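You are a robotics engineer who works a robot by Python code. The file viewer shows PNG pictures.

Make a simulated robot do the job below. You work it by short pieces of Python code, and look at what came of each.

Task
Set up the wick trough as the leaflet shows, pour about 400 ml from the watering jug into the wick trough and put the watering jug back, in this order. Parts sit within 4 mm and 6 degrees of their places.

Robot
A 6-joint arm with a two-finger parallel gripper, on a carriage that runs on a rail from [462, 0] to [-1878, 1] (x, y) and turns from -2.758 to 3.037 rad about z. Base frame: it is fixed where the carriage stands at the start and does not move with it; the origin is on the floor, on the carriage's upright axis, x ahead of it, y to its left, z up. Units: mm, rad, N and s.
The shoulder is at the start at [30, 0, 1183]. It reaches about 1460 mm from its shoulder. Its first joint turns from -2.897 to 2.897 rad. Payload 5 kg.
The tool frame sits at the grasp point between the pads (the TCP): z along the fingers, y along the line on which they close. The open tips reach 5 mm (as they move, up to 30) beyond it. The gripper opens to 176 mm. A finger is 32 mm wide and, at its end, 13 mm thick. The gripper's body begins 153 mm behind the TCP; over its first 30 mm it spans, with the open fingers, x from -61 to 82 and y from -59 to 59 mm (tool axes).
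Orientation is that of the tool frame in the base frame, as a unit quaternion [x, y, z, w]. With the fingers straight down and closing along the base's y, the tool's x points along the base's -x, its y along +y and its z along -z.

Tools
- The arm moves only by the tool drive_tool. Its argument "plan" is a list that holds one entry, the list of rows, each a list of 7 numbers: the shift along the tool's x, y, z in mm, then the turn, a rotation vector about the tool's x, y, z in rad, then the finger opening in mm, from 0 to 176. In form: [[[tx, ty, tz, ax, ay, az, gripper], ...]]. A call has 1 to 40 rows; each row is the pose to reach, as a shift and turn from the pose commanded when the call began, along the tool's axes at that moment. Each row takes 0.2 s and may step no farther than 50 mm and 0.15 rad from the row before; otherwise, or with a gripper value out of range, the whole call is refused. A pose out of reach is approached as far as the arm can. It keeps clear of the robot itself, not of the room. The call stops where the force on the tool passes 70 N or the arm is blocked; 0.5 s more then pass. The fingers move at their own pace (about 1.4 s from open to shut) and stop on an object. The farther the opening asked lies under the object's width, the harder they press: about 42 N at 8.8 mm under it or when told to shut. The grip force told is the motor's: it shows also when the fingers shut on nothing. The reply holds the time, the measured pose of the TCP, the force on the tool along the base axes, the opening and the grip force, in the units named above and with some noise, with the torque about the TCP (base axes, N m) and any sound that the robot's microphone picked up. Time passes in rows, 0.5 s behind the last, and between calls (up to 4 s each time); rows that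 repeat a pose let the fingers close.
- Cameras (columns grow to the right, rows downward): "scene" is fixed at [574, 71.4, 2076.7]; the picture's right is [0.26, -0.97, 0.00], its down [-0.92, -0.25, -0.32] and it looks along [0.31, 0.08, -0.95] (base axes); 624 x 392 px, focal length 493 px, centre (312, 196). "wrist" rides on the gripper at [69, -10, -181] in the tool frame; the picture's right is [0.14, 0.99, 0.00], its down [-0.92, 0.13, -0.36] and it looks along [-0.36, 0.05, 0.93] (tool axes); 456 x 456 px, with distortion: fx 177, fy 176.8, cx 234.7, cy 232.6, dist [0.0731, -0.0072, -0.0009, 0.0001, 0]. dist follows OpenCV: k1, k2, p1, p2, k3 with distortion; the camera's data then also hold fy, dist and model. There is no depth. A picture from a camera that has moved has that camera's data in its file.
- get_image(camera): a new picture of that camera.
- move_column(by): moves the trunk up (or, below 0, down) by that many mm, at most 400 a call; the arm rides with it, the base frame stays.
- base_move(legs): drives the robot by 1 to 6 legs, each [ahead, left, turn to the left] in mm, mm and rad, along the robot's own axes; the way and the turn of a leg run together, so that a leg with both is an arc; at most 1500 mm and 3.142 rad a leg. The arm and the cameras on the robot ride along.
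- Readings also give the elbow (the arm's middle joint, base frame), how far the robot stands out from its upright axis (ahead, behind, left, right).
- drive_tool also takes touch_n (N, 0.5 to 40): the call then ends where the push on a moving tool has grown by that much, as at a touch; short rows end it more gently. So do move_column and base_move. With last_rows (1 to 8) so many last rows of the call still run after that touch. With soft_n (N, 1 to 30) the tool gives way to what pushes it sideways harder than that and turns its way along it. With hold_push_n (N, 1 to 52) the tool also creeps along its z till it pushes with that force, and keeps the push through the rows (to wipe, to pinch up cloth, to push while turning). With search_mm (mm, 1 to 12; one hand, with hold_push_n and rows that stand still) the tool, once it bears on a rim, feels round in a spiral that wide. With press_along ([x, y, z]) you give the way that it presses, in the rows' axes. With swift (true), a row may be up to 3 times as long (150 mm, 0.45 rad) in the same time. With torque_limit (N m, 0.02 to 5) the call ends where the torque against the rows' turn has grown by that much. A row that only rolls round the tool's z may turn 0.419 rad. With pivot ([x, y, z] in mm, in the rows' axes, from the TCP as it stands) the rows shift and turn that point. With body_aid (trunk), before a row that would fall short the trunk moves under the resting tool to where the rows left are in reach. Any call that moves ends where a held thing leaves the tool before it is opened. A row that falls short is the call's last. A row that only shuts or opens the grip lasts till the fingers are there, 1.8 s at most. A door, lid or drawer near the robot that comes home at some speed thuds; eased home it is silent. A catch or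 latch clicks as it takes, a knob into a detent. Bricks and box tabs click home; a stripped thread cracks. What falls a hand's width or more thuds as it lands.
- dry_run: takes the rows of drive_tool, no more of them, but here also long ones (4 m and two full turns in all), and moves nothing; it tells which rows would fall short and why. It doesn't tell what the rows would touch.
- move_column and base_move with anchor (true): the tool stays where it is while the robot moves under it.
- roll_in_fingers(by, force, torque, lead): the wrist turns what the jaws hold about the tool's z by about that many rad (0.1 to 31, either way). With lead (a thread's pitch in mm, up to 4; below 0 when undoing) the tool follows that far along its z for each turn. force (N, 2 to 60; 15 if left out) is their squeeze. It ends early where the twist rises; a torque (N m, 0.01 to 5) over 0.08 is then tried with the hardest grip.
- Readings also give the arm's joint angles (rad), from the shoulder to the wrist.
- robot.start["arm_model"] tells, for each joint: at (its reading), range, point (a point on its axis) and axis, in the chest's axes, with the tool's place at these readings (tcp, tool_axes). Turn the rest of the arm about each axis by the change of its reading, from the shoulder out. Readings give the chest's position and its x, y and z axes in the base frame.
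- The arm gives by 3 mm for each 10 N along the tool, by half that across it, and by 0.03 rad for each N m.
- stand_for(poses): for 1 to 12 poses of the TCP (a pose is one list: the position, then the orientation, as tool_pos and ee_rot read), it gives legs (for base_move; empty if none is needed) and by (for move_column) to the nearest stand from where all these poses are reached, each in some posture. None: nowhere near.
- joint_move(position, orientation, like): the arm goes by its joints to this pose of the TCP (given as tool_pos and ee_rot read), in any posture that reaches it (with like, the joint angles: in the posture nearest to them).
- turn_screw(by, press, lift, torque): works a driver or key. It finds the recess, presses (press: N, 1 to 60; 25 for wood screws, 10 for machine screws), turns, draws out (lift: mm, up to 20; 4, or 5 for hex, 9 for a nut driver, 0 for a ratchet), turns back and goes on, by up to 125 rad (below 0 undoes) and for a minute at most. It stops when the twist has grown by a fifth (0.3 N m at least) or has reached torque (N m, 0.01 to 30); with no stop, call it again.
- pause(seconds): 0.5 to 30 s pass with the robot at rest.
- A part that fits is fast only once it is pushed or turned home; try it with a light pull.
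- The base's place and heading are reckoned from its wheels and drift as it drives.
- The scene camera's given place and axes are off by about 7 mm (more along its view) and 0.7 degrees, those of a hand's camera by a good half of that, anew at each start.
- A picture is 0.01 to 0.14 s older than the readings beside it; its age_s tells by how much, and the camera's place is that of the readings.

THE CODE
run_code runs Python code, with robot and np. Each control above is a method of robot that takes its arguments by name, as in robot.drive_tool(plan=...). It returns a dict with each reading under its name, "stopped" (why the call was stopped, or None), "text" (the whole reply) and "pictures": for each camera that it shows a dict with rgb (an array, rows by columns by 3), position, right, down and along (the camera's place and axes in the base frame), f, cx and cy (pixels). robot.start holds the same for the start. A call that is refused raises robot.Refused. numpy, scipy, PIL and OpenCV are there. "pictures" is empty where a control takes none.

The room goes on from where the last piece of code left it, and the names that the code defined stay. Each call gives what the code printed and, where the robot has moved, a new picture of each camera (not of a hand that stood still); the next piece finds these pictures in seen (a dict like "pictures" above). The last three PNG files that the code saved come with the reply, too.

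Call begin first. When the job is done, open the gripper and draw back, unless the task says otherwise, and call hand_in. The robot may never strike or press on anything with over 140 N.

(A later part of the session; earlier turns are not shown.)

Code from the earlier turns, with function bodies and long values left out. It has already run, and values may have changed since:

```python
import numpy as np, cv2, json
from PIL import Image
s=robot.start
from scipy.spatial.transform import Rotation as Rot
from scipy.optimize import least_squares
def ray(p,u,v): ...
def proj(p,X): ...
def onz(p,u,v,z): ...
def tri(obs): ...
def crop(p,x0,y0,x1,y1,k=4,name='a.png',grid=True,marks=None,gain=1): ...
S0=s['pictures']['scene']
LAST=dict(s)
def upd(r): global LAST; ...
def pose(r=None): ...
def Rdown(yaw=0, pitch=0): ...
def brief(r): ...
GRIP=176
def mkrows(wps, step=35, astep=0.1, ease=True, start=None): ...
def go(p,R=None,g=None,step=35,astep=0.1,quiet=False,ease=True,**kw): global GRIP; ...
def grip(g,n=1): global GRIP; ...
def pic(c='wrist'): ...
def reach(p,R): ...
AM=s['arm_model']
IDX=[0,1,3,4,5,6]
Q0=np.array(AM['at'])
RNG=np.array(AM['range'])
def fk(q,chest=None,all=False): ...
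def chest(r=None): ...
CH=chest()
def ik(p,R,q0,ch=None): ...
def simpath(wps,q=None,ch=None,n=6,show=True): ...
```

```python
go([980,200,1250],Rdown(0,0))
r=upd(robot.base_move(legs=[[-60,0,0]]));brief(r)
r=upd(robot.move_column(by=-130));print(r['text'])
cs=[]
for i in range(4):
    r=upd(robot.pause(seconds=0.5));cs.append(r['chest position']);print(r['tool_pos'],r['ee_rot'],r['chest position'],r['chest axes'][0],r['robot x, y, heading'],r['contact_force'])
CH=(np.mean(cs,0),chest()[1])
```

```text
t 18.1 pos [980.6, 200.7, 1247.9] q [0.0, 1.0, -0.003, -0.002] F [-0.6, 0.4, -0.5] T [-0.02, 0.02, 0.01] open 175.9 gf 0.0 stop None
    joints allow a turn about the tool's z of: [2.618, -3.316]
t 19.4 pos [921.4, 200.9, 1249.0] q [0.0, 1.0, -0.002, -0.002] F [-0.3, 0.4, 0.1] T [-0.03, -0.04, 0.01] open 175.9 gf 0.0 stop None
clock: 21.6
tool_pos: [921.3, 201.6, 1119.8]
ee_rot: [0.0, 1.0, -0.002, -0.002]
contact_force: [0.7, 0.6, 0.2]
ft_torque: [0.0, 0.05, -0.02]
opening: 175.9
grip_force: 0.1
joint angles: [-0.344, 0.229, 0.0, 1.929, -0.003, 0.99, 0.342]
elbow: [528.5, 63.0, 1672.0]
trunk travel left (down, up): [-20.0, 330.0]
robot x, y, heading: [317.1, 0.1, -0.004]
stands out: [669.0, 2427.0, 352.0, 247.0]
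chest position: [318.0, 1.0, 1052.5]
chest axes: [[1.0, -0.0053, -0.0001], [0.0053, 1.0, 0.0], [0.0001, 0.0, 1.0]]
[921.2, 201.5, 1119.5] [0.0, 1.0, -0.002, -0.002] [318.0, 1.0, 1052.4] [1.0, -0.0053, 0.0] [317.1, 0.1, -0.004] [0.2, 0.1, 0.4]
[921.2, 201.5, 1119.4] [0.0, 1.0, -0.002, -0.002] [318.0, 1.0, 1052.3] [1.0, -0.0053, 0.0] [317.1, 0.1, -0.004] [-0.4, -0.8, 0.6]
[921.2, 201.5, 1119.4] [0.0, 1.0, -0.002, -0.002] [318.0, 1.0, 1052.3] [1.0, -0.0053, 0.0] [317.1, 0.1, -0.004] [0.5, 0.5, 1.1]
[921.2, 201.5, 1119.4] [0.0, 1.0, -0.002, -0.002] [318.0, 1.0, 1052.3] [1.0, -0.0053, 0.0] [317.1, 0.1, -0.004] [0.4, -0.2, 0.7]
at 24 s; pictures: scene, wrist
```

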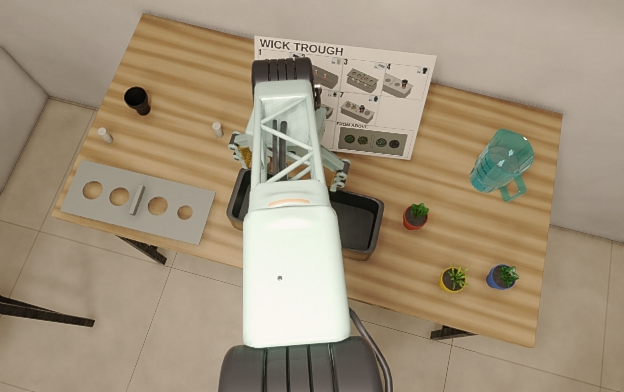

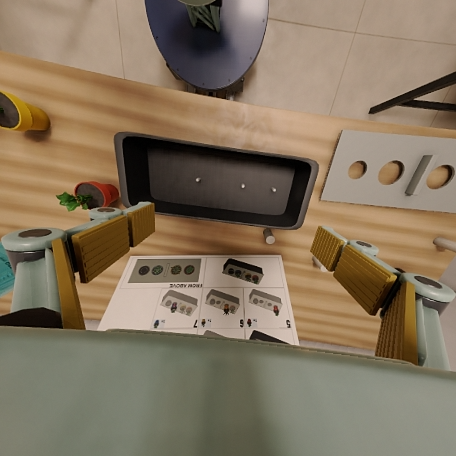

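```python
V=[]
def view(p,R,**kw):
    r=go(p,R,quiet=True,**kw)
    if 'out of reach' in r['text']: print('SHORT',r['text'])
    r=upd(robot.pause(seconds=0.5))
    P=pic();P['tp'],P['tR']=pose();P['q']=r['joint angles'];V.append(P);return P
def sheet(Ps,name='a.png',k=1,cols=3):
    ims=[cv2.resize(p['rgb'] if isinstance(p,dict) else p,None,fx=k,fy=k,interpolation=cv2.INTER_CUBIC) for p in Ps]
    while len(ims)%cols: ims.append(ims[0]*0)
    Image.fromarray(np.vstack([np.hstack(ims[i:i+cols]) for i in range(0,len(ims),cols)])).save(name)
wps=[([960,230,960],Rdown(0)),([930,330,960],Rdown(70)),([930,200,960],Rdown(90)),([940,100,960],Rdown(0)),([930,130,960],Rdown(-80)),([930,290,960],Rdown(-90)),([950,380,960],Rdown(-20))]
simpath(wps)
for p,R in wps: view(p,R)
sheet(V,'a.png',1,4)
```

```text
[960. 230. 960.] q [-0.364  0.435  2.002 -0.     0.704  0.358] err 0.0 margin 0.56 min|q5| 0.70
[930. 330. 960.] q [-0.52   0.452  1.969 -0.     0.72  -0.707] err 0.0 margin 0.57 min|q5| 0.71
[930. 200. 960.] q [-0.335  0.392  2.085 -0.     0.664 -1.241] err 0.0 margin 0.48 min|q5| 0.66
[940. 100. 960.] q [-0.171  0.375  2.117 -0.     0.65   0.166] err 0.0 margin 0.45 min|q5| 0.65
[930. 130. 960.] q [-0.224  0.37   2.125 -0.     0.646  1.615] err 0.0 margin 0.44 min|q5| 0.65
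[930. 290. 960.] q [-0.466  0.431  2.01  -0.     0.7    2.032] err 0.0 margin 0.45 min|q5| 0.65
[950. 380. 960.] q [-0.567  0.502  1.871 -0.     0.768  0.911] err 0.0 margin 0.58 min|q5| 0.71
at 47 s; pictures: scene, wrist, a.png
```

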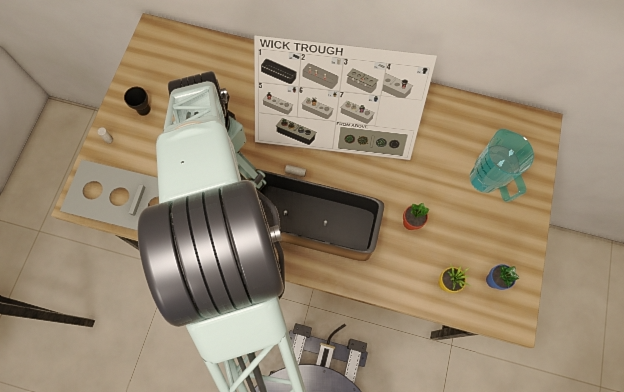

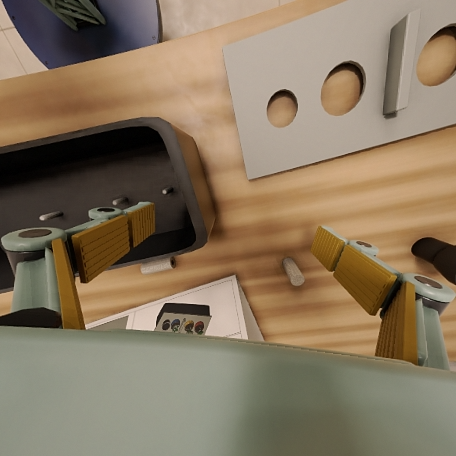

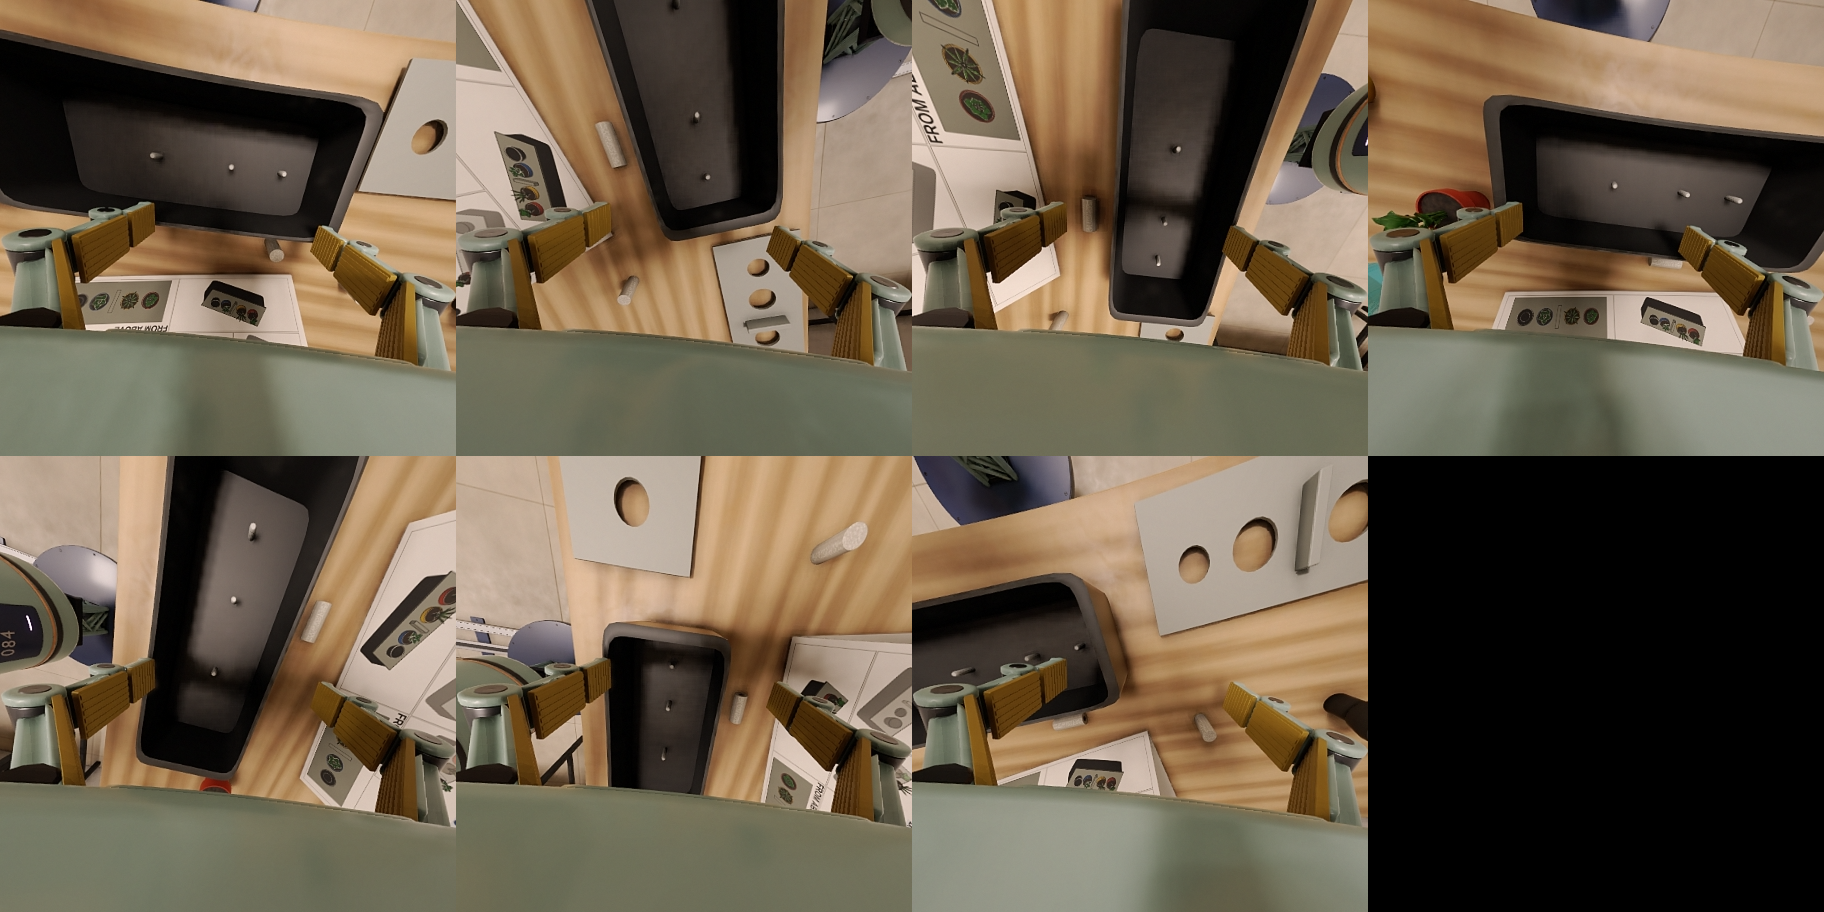

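```python
for P in V: print(P['tp'],P['position'],P['q'])
S1=seen['scene']
a=crop(S0,200,130,420,280,4,None);b=crop(S1,200,130,420,280,4,None)
Image.fromarray(np.hstack([a,b])).save('a.png')
d=np.abs(S0['rgb'].astype(int)-S1['rgb'].astype(int)).max(2)
Image.fromarray(np.clip(d*4,0,255).astype(np.uint8)).resize((1248,784)).save('b.png')
sheet([crop(V[0],200,150,360,310,5,None),crop(V[1],100,80,260,240,5,None),crop(V[6],100,200,260,360,5,None)],'c.png',1,3)
```

```text
[959.4 229.6 959.4] [ 891.3  221.4 1140.1] [-0.367, 0.436, 0.0, 2.004, -0.005, 0.702, 0.367]
[930.8 330.4 961. ] [ 916.2  262.  1140.9] [-0.518, 0.452, 0.0, 1.97, 0.012, 0.717, -0.719]
[929.5 198.6 961.9] [ 939.7  131.9 1144.6] [-0.337, 0.391, 0.0, 2.086, -0.003, 0.668, -1.232]
[940.5 101.1 958.1] [ 870.6   91.8 1139.1] [-0.175, 0.375, 0.0, 2.121, -0.003, 0.641, 0.169]
[930.9 129.6 960.3] [ 909.   195.6 1140.6] [-0.223, 0.37, 0.0, 2.128, 0.002, 0.642, 1.614]
[930.4 290.5 961.6] [ 920.1  361.4 1141.5] [-0.471, 0.433, 0.0, 2.005, -0.005, 0.71, 2.04]
[948.9 379.8 956.9] [ 880.3  393.5 1138.1] [-0.565, 0.503, 0.0, 1.878, 0.009, 0.761, 0.908]
at 47 s; pictures: a.png, b.png
```

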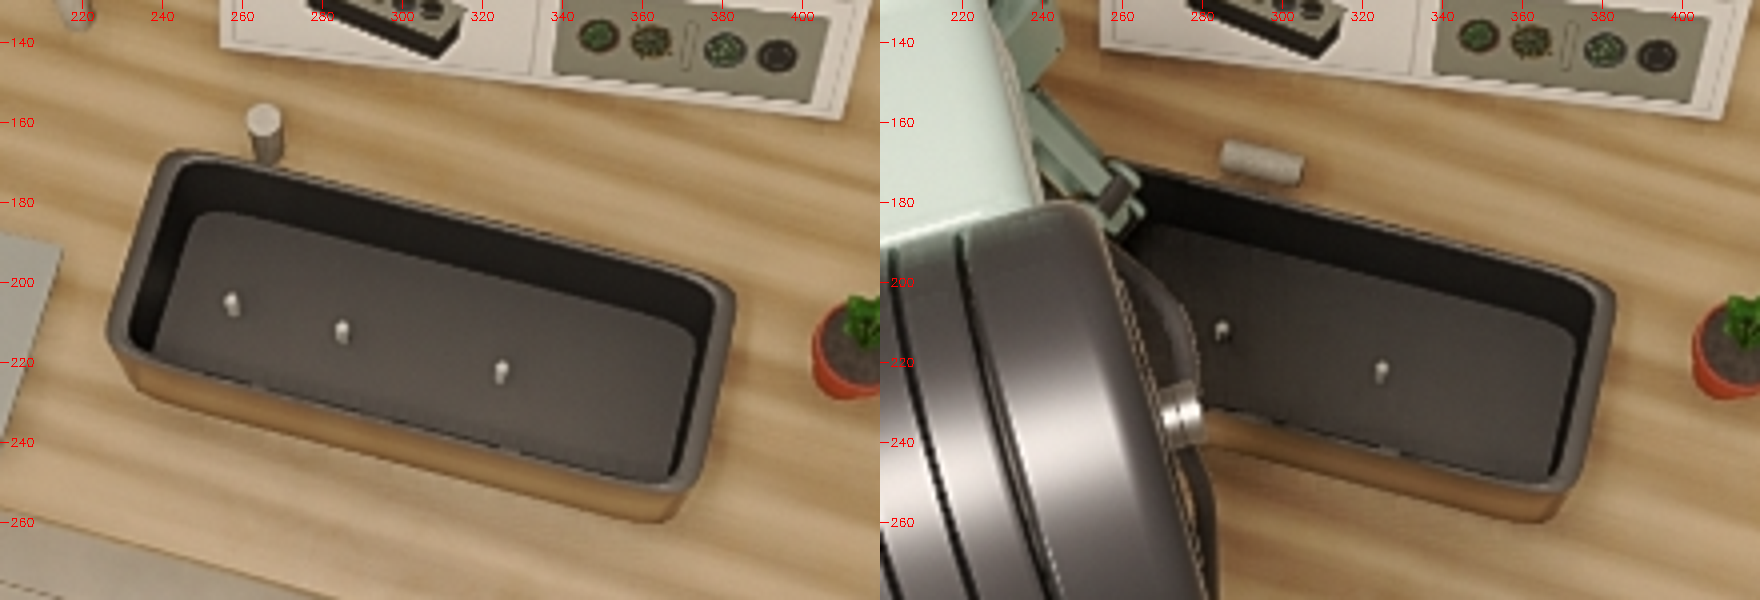

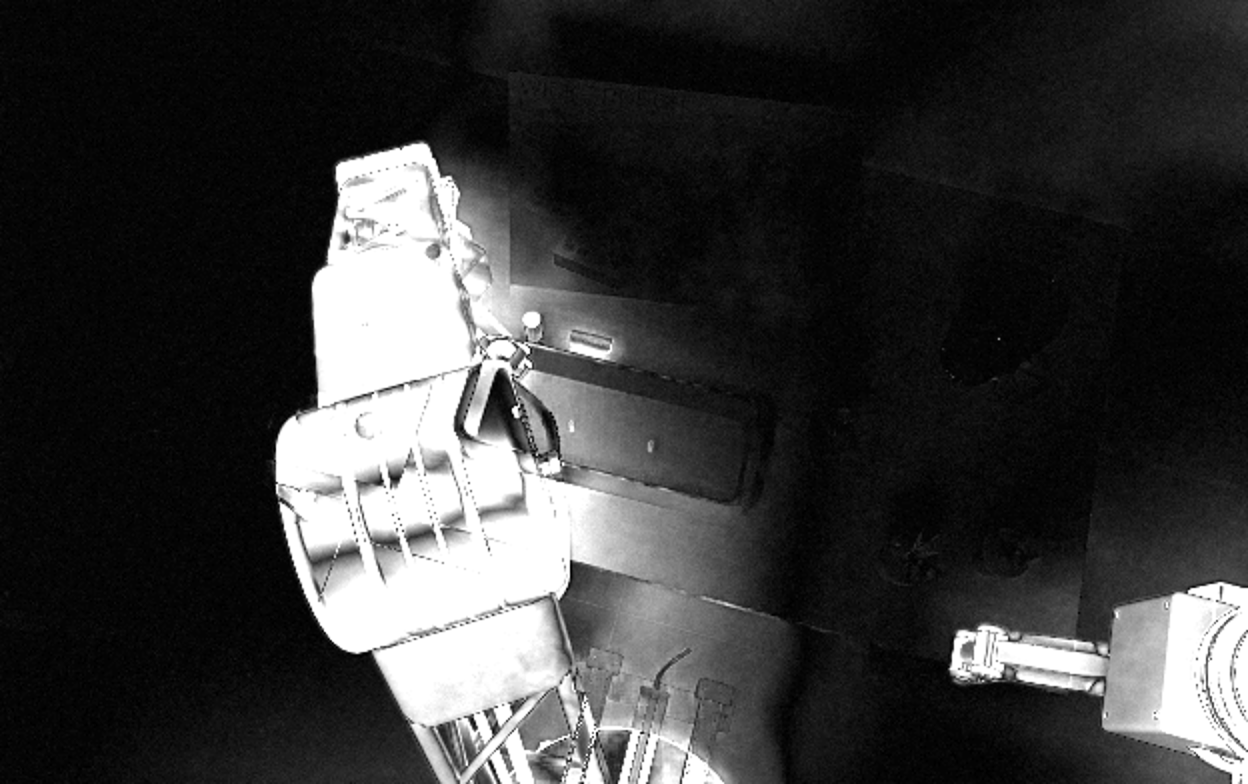

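```python
pg={0:[(282,174),(231,167),(153,155)],1:[(251,177),(241,117),(220,4)],2:[(246,262),(252,222),(266,149)],3:[(370,199),(319,194),(246,186)],4:[(252,72),(234,144),(214,217)],5:[(217,210),(212,252),(209,301)],6:[(165,191),(117,202),(43,217)]}
for j in range(3): print(tri([(V[i],*pg[i][j]) for i in pg]))
ims=[]
for j in range(3):
    for i in pg:
        u,v=pg[i][j];u=min(max(u,16),440);v=min(max(v,16),440)
        ims.append(crop(V[i],u-16,v-16,u+16,v+16,8,None,gain=1.5))
sheet(ims,'a.png',1,7)
```

```text
(array([897.438, 289.205, 874.642]), [0.7, 2.5, 1.8, 3.0, 3.3, 3.8, 2.2])
(array([898.485, 216.19 , 874.357]), [0.9, 2.4, 2.8, 2.7, 3.5, 1.7, 1.9])
(array([900.134, 111.462, 873.098]), [2.0, 6.7, 3.3, 0.6, 2.8, 4.5, 4.5])
at 47 s; pictures: a.png
```

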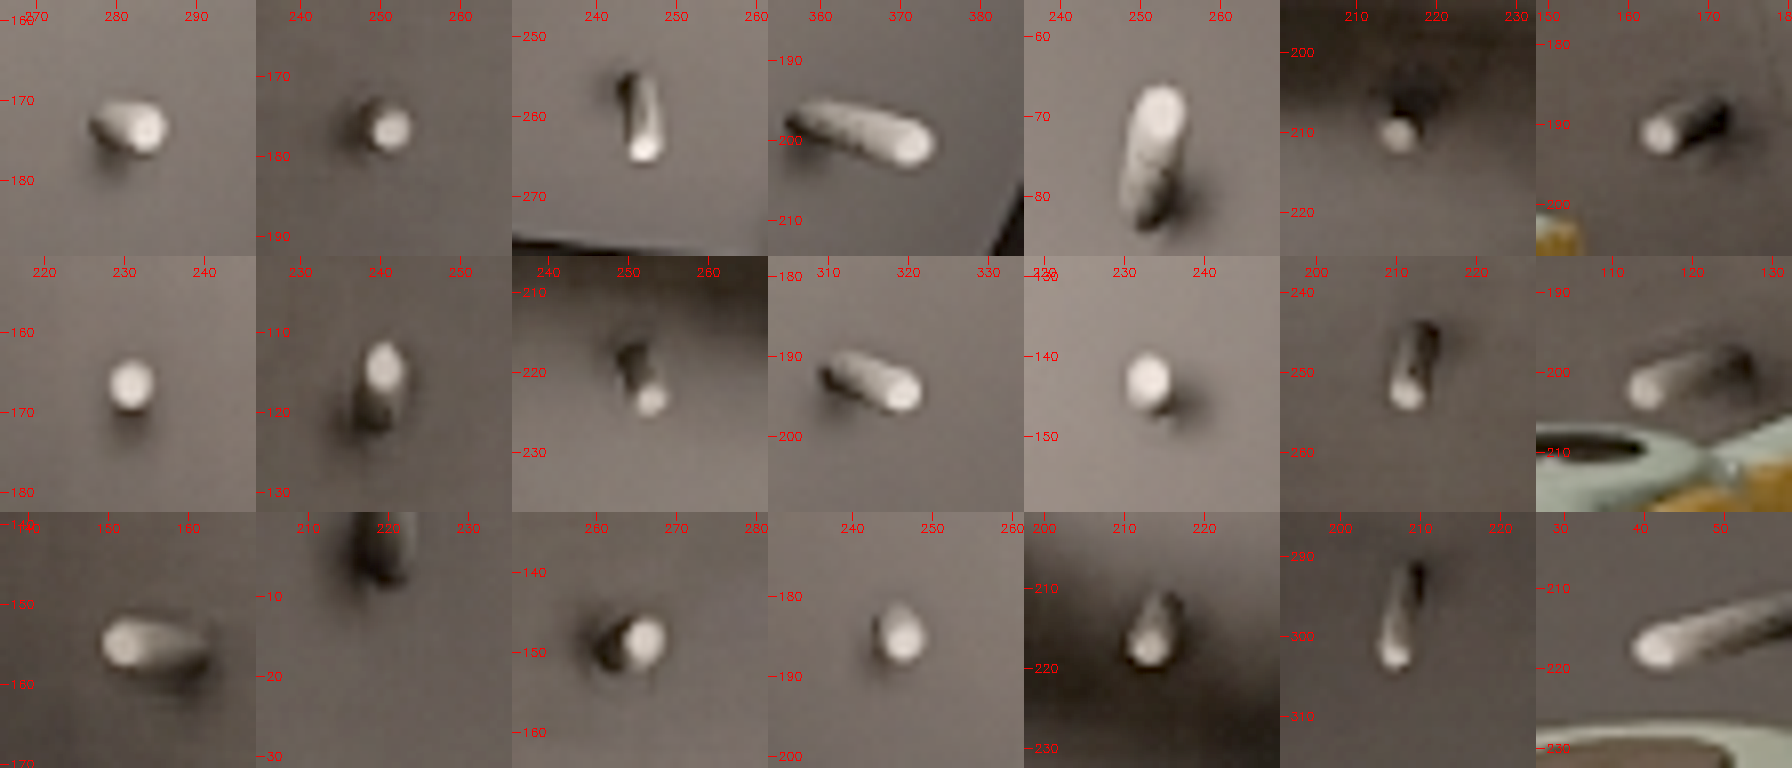

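```python
go([950,380,1060],Rdown(-20))
pg={0:[(283.6,173.6),(230.9,166.6),(151.8,154.9)],1:[(251.3,176.6),(240.5,114.3),None],2:[(245.9,263.9),(252.9,223.3),(266.1,148.6)],3:[(371,200.2),(319.2,194.4),(246.4,185.4)],4:[(252.5,69.4),(233,142.9),(213.2,217.4)],5:[(215.1,210),(211.4,252.6),(206.8,302.1)],6:[(163.9,191.1),(114.3,202),(41.6,217.6)]}
for j in range(3): print(tri([(V[i],*pg[i][j]) for i in pg if pg[i][j]]))
sheet([V[0],V[1]],'a.png',2,2);sheet([V[5],V[6]],'b.png',2,2);sheet([V[2],V[4]],'c.png',2,2)
```

```text
t 48.4 pos [946.3, 380.0, 1061.9] q [0.171, 0.985, 0.004, 0.0] F [-0.4, 0.5, 1.0] T [0.0, -0.05, 0.03] open 175.9 gf 0.0 stop None
    joints allow a turn about the tool's z of: [2.094, -3.84]
(array([897.051, 289.493, 878.861]), [0.9, 3.5, 1.5, 1.1, 3.8, 1.9, 2.2])
(array([897.87 , 215.837, 878.397]), [0.9, 3.5, 1.7, 1.5, 3.3, 2.0, 2.2])
(array([899.382, 110.627, 877.231]), [0.8, 2.4, 1.7, 3.1, 1.5, 2.5])
at 48 s; pictures: scene, wrist, a.png, b.png, c.png
```

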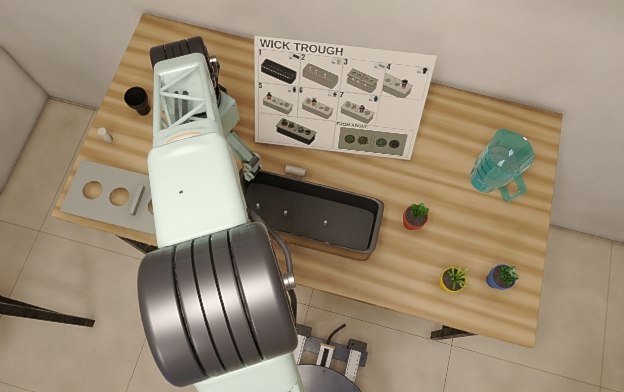

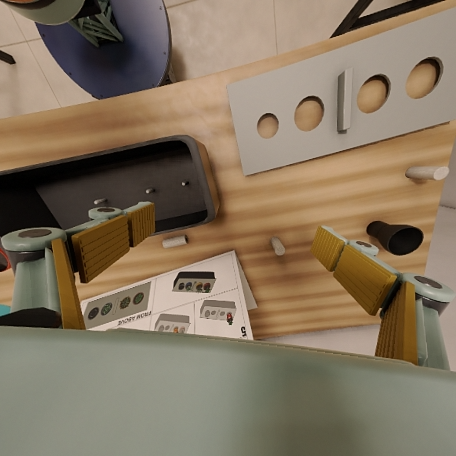

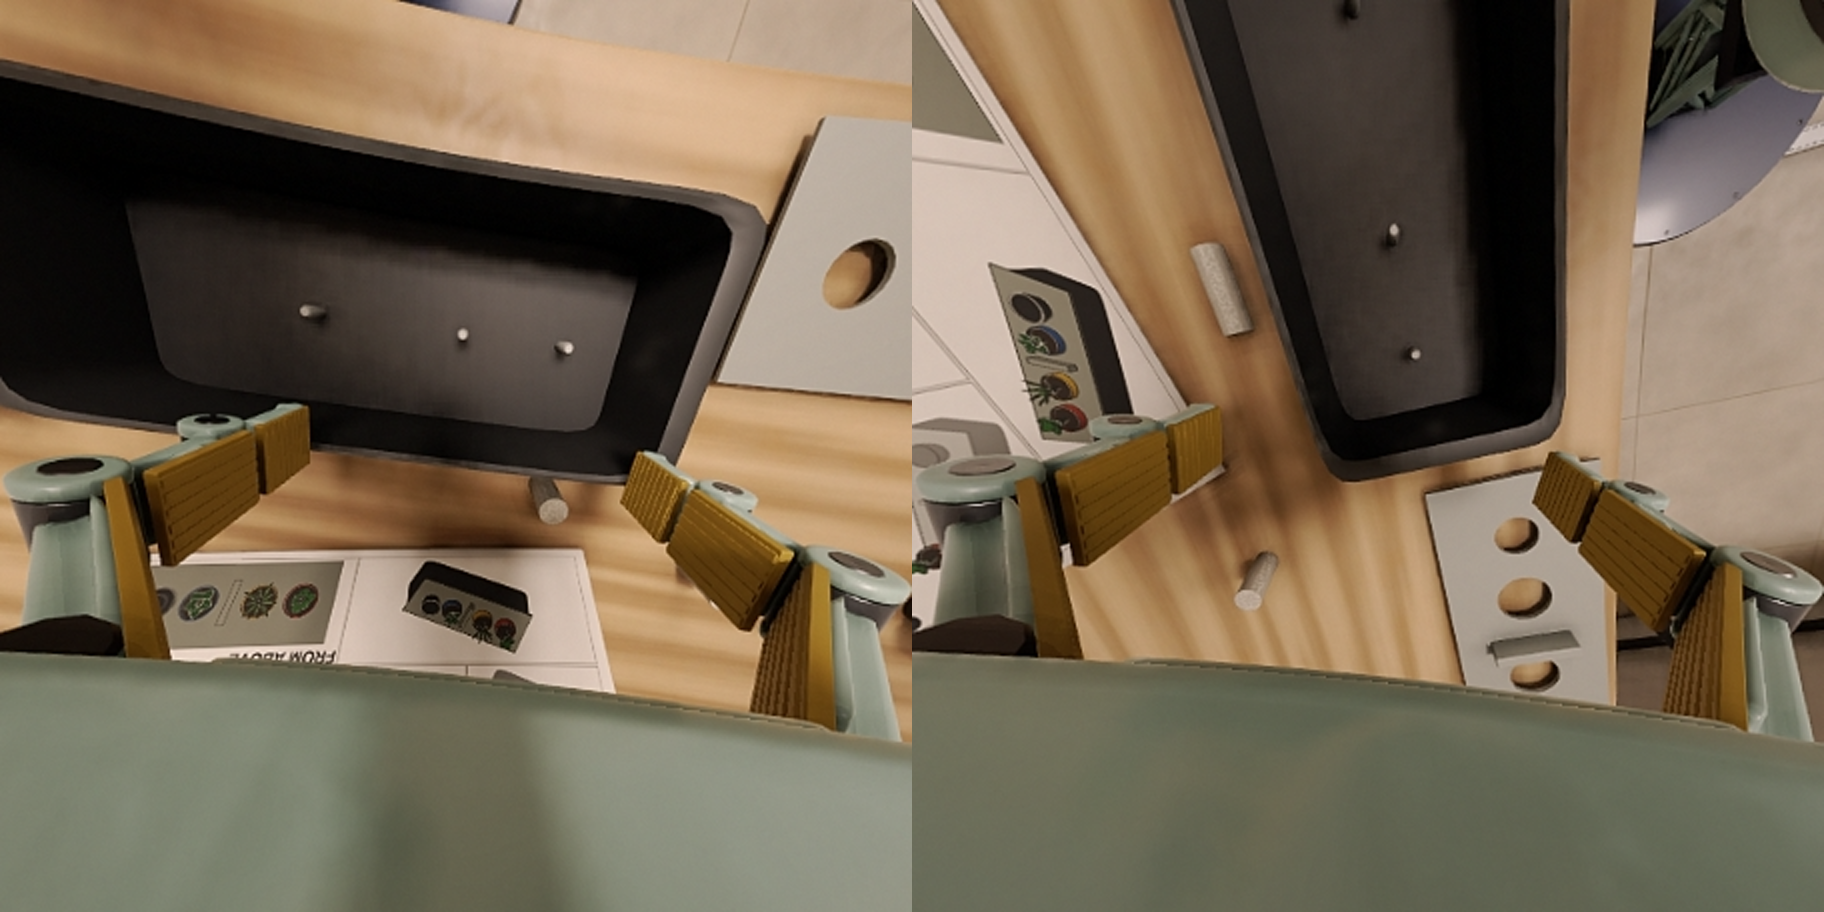

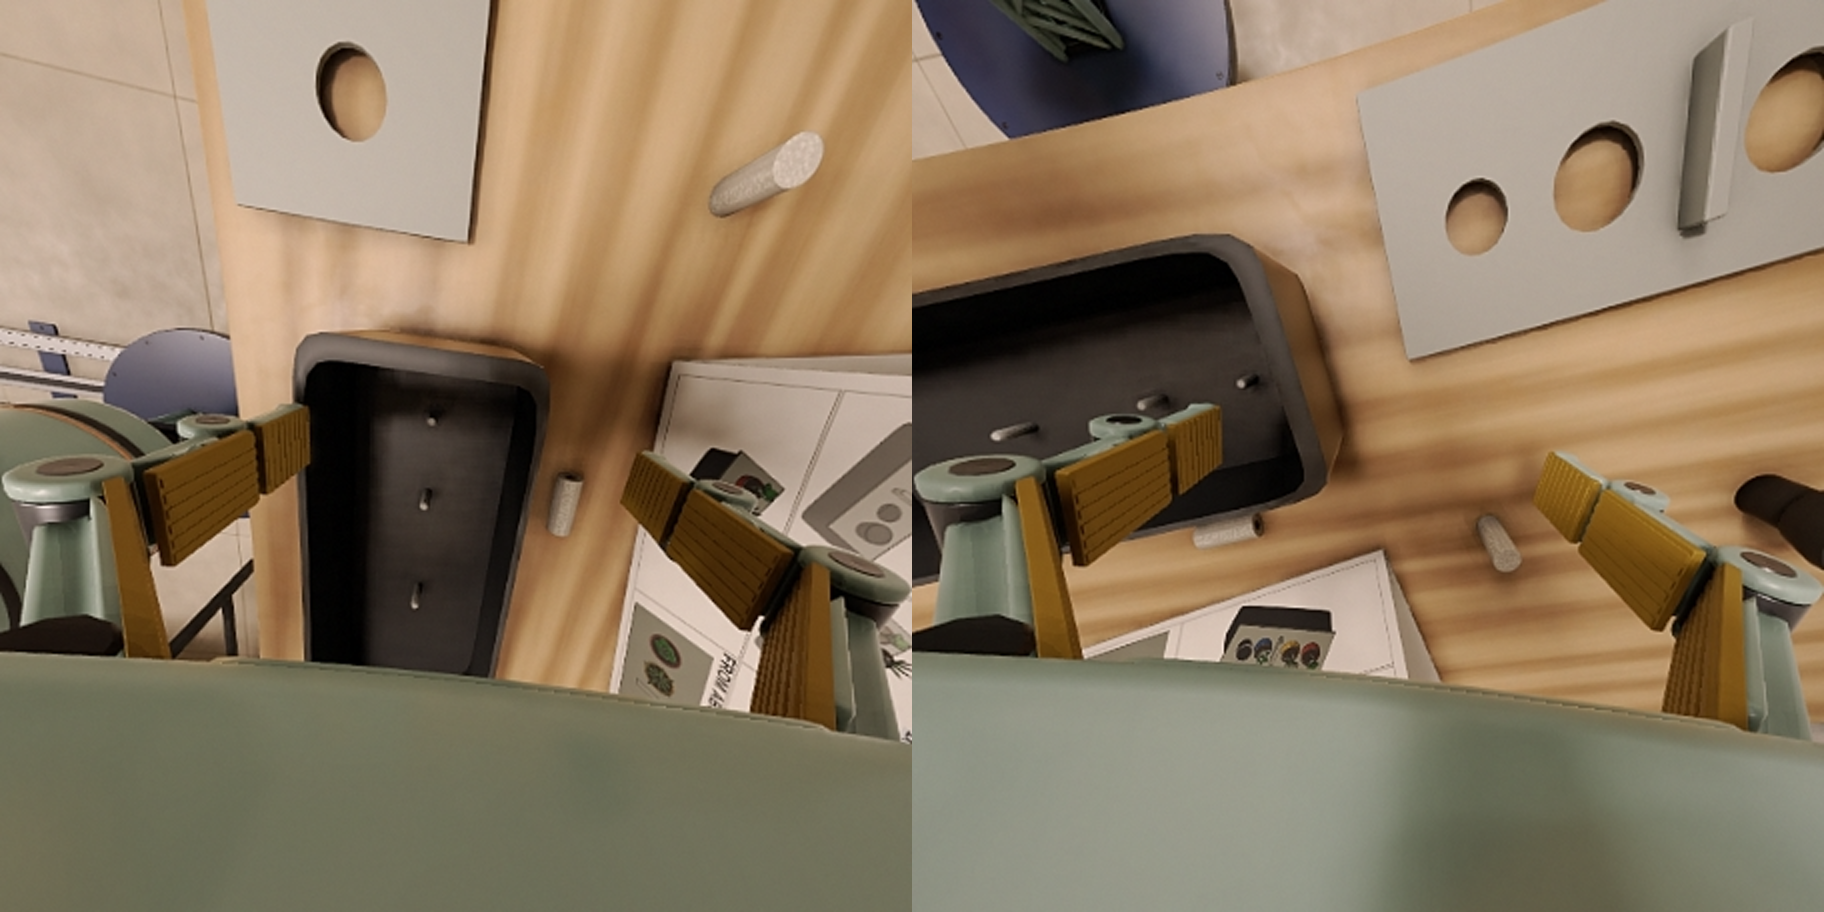

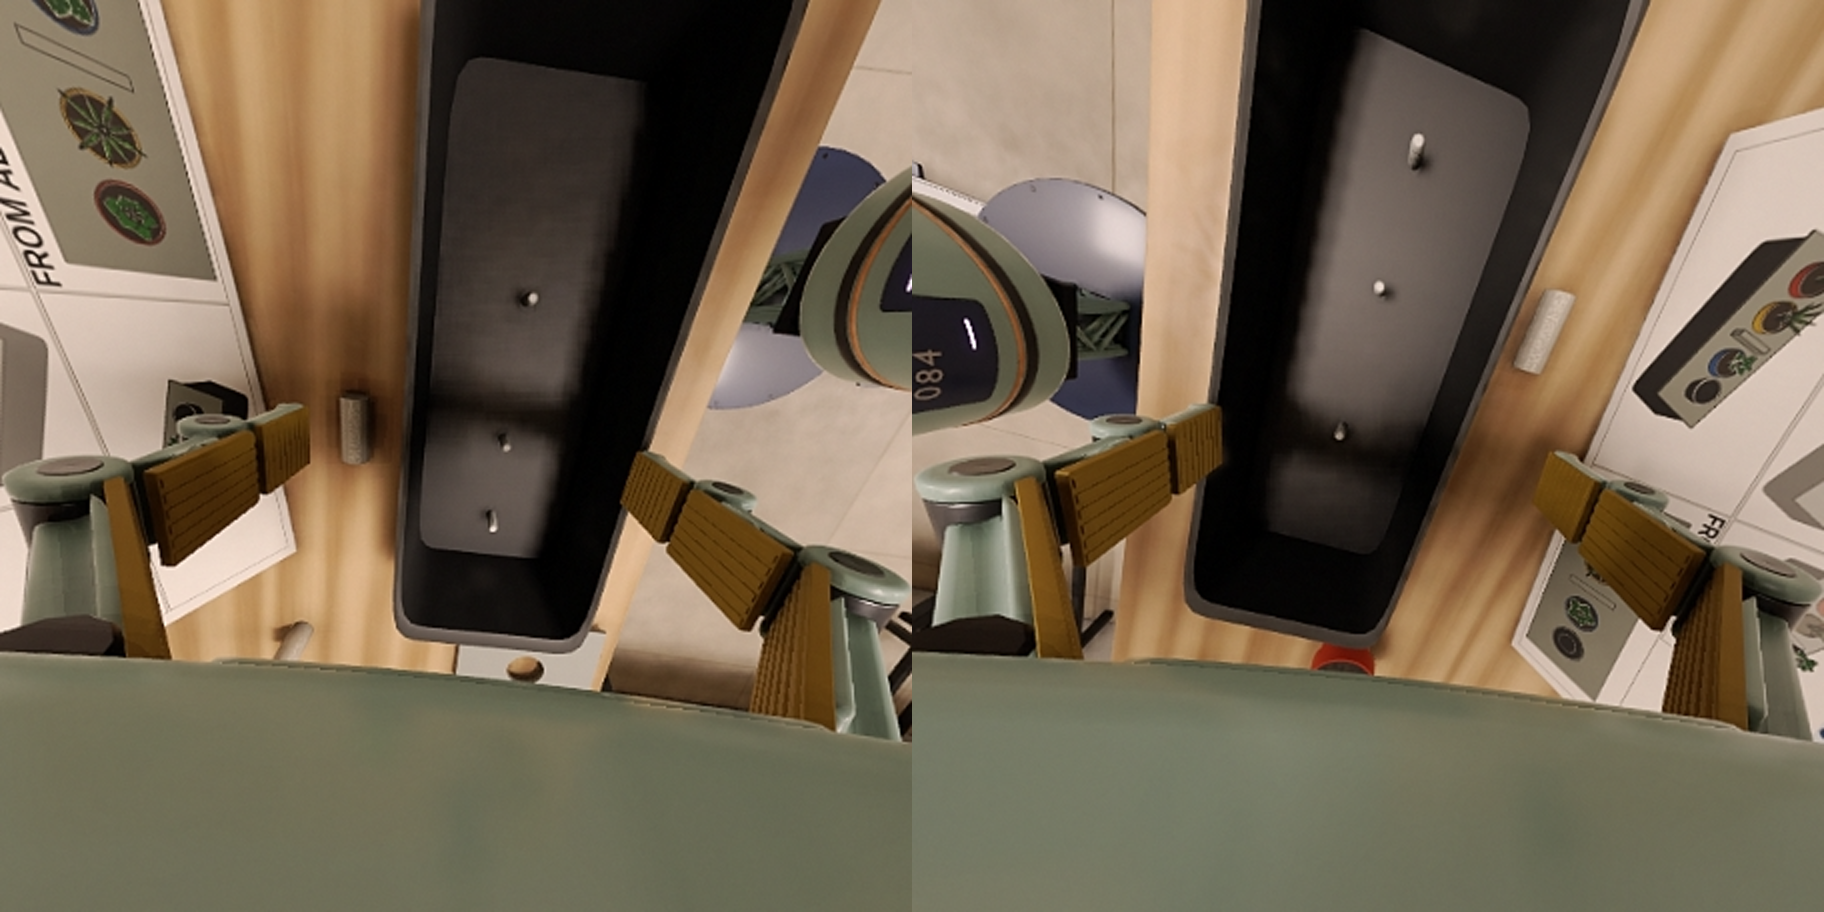

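```python
OBS={}
for j in range(3): OBS['peg%d'%j]=[(i,*pg[i][j]) for i in pg if pg[i][j]]
h=lambda L:[(i,x/2-.25,y/2-.25) for i,x,y in L]
OBS['dFR']=h([(0,717,383),(1,512,492),(5,468,242),(6,497,358)])
OBS['dNR']=h([(0,821,117),(1,687,457),(5,237,204),(6,444,94),(2,605,631)])
OBS['lf']=h([(0,582,549),(1,315,471),(5,671,360),(6,471,549),(2,297,552),(4,818,134)])
OBS['w2']=h([(1,335,599),(5,797,160),(6,594,559)])
def corr(p,d):
    M=np.array([p['right'],p['down'],p['along']]).T
    U,_,Vt=np.linalg.svd(M);M=U@Vt
    M2=M@Rot.from_rotvec(d[3:6]).as_matrix()
    q=dict(p);q['position']=np.array(p['position'])+M@d[:3];q['right'],q['down'],q['along']=M2.T
    return q
def bundle(OBS,perview=(0.7,0.002)):
    names=list(OBS);vs=sorted({o[0] for n in names for o in OBS[n]})
    X0=np.array([tri([(V[i],u,v) for i,u,v in OBS[n]])[0] for n in names])
    def f(x):
        d=x[:6];X=x[6:6+3*len(names)].reshape(-1,3);E=x[6+3*len(names):].reshape(-1,6)
        C={i:corr(V[i],d+E[k]) for k,i in enumerate(vs)}
        res=[(proj(C[i],X[k])[0]-[u,v])/0.35 for k,n in enumerate(names) for i,u,v in OBS[n]]
        return np.r_[np.concatenate(res),d[:3]/4,d[3:]/0.007,(E[:,:3]/perview[0]).ravel(),(E[:,3:]/perview[1]).ravel()]
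    o=least_squares(f,np.r_[np.zeros(6),X0.ravel(),np.zeros(6*len(vs))],loss='soft_l1',f_scale=2,x_scale='jac')
    cov=np.linalg.inv(o.jac.T@o.jac);sd=np.sqrt(np.diag(cov))
    d=o.x[:6];X=o.x[6:6+3*len(names)].reshape(-1,3)
    print('d',d[:3],d[3:]*1000,'sd',sd[:3],sd[3:6]*1000,'cost',2*o.cost,len(o.fun)-len(o.x))
    for k,n in enumerate(names): print(n,X[k],sd[6+3*k:9+3*k],[np.round(np.linalg.norm(proj(corr(V[i],d),X[k])[0]-[u,v]),1).item() for i,u,v in OBS[n]])
    return d,dict(zip(names,X)),o.x[6+3*len(names):].reshape(-1,6)
DC,PT,E=bundle(OBS);print(E*[1,1,1,1000,1000,1000])
```

```text
d [-1.342  1.92   0.671] [-2.421  1.975 -4.196] sd [0.645 1.605 3.762] [2.117 2.168 3.319] cost 44.42936628171874 55
peg0 [898.218 288.335 881.479] [0.488 0.501 4.214] [0.4, 0.2, 0.9, 0.7, 0.6, 0.0, 0.5]
peg1 [899.399 215.292 881.024] [0.461 0.469 4.214] [0.3, 0.1, 0.6, 0.3, 0.2, 0.1, 0.6]
peg2 [901.254 110.922 881.02 ] [0.631 0.699 4.27 ] [0.5, 0.3, 0.4, 0.5, 0.1, 0.6]
dFR [908.913 407.722 861.621] [0.773 0.923 4.532] [0.8, 1.3, 0.8, 1.3]
dNR [761.771 403.745 859.281] [1.135 0.984 4.352] [0.6, 0.1, 0.3, 0.5, 1.0]
lf [1073.327  353.395  854.123] [0.985 0.842 4.32 ] [0.4, 0.8, 0.3, 0.3, 1.3, 1.1]
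w2 [1073.289  454.566  899.7  ] [1.701 1.352 4.61 ] [0.5, 0.2, 1.1]
[[ 0.139 -0.252 -0.096  0.582 -0.352  0.499]
 [-0.014  0.21  -0.422 -0.583 -0.857  0.187]
 [ 0.143 -0.447  0.922  1.764  1.269 -0.593]
 [-0.083  0.378 -0.275 -0.701  0.514  0.211]
 [-0.196 -0.258  0.493 -0.085 -0.347 -0.976]
 [-0.    -0.119 -0.116 -0.106 -0.432  0.652]
 [-0.03   0.573 -0.339 -0.952  0.405 -0.331]]
at 48 s; pictures: none, as the robot has not moved
```

```python
def extra(r):
    return [l for l in r['text'].split('\n') if not l.startswith(('clock','tool_pos','ee_rot','contact_force','ft_torque','opening','grip_force','joint angles','elbow','trunk travel','robot x','stands out','chest','joints allow'))]
def brief(r):
    print('t',r.get('clock'),'pos',r.get('tool_pos'),'q',r.get('ee_rot'),'F',r.get('contact_force'),'T',r.get('ft_torque'),'open',r.get('opening'),'gf',r.get('grip_force'),'stop',r.get('stopped'))
    if extra(r): print('   ',' | '.join(extra(r)))
def go(p,R=None,g=None,step=35,astep=0.1,quiet=False,ease=True,fine=0,**kw):
    global GRIP
    if g is not None: GRIP=g
    if R is None: R=pose()[1]
    p=np.array(p,float)
    while True:
        rows=mkrows([(p,R,GRIP)],step,astep,ease)
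        if len(rows)<=40:
            r=upd(robot.drive_tool(plan=[rows],**kw));break
        r=upd(robot.drive_tool(plan=[rows[:36]],**kw))
        if r['stopped'] or extra(r): break
    for k in range(fine):
        if r['stopped'] or extra(r): break
        pp,RR=pose();e=p-pp;ea=(RR.inv()*R).magnitude()
        if np.linalg.norm(e)<0.5 and ea<0.004: break
        r=upd(robot.drive_tool(plan=[mkrows([(p,R,GRIP)])*2],**kw))
    if not quiet or r['stopped'] or extra(r): brief(r)
    return r
def snap():
    r=upd(robot.pause(seconds=0.5))
    if extra(r): brief(r)
    P=pic();P['tp'],P['tR']=pose();P['q']=r['joint angles'];P['open']=r['opening'];V.append(P);return len(V)-1
def view(p,R,**kw):
    r=go(p,R,quiet=True,**kw);i=snap();print('view',i,V[i]['tp']);return i
def C(i): return corr(V[i],DC)
def T(obs): return tri([(C(i),u,v) for i,u,v in obs])
n0=len(V)
for p,R in [([900,600,1030],Rdown(0)),([1040,620,1040],Rdown(0)),([1000,740,1040],Rdown(-40)),([1020,560,1030],Rdown(80))]:
    view(p,R,fine=1)
sheet(V[n0:n0+2],'a.png',2,2);sheet(V[n0+2:],'b.png',2,2)
```

```text
t 52.1 pos [900.6, 598.9, 1030.9] q [0.001, 1.0, 0.001, 0.001] F [0.0, 0.1, 0.1] T [0.03, -0.04, 0.04] open 175.9 gf 0.1 stop None
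    mean force: [-0.24, -0.27, -0.37]
view 7 [ 900.6  598.9 1030.9]
t 55.0 pos [1039.9, 620.9, 1039.9] q [0.0, 1.0, 0.001, 0.001] F [-0.5, 0.1, 0.0] T [0.0, 0.01, -0.01] open 175.9 gf 0.2 stop None
    mean force: [-0.17, 0.08, 0.15]
view 8 [1039.9  620.9 1039.9]
t 58.1 pos [1000.9, 739.5, 1041.4] q [0.341, 0.94, 0.002, 0.001] F [0.2, 1.2, -0.5] T [0.0, 0.01, 0.01] open 175.9 gf 0.1 stop None
    mean force: [-0.16, 0.32, -0.04]
view 9 [1000.9  739.5 1041.4]
t 64.3 pos [1018.4, 561.4, 1030.1] q [-0.642, 0.767, 0.001, 0.001] F [0.3, 0.0, -0.3] T [0.01, -0.02, -0.03] open 175.9 gf 0.0 stop None
    mean force: [0.21, -0.01, 0.37]
view 10 [1018.4  561.4 1030.1]
at 64 s; pictures: scene, wrist, a.png, b.png
```

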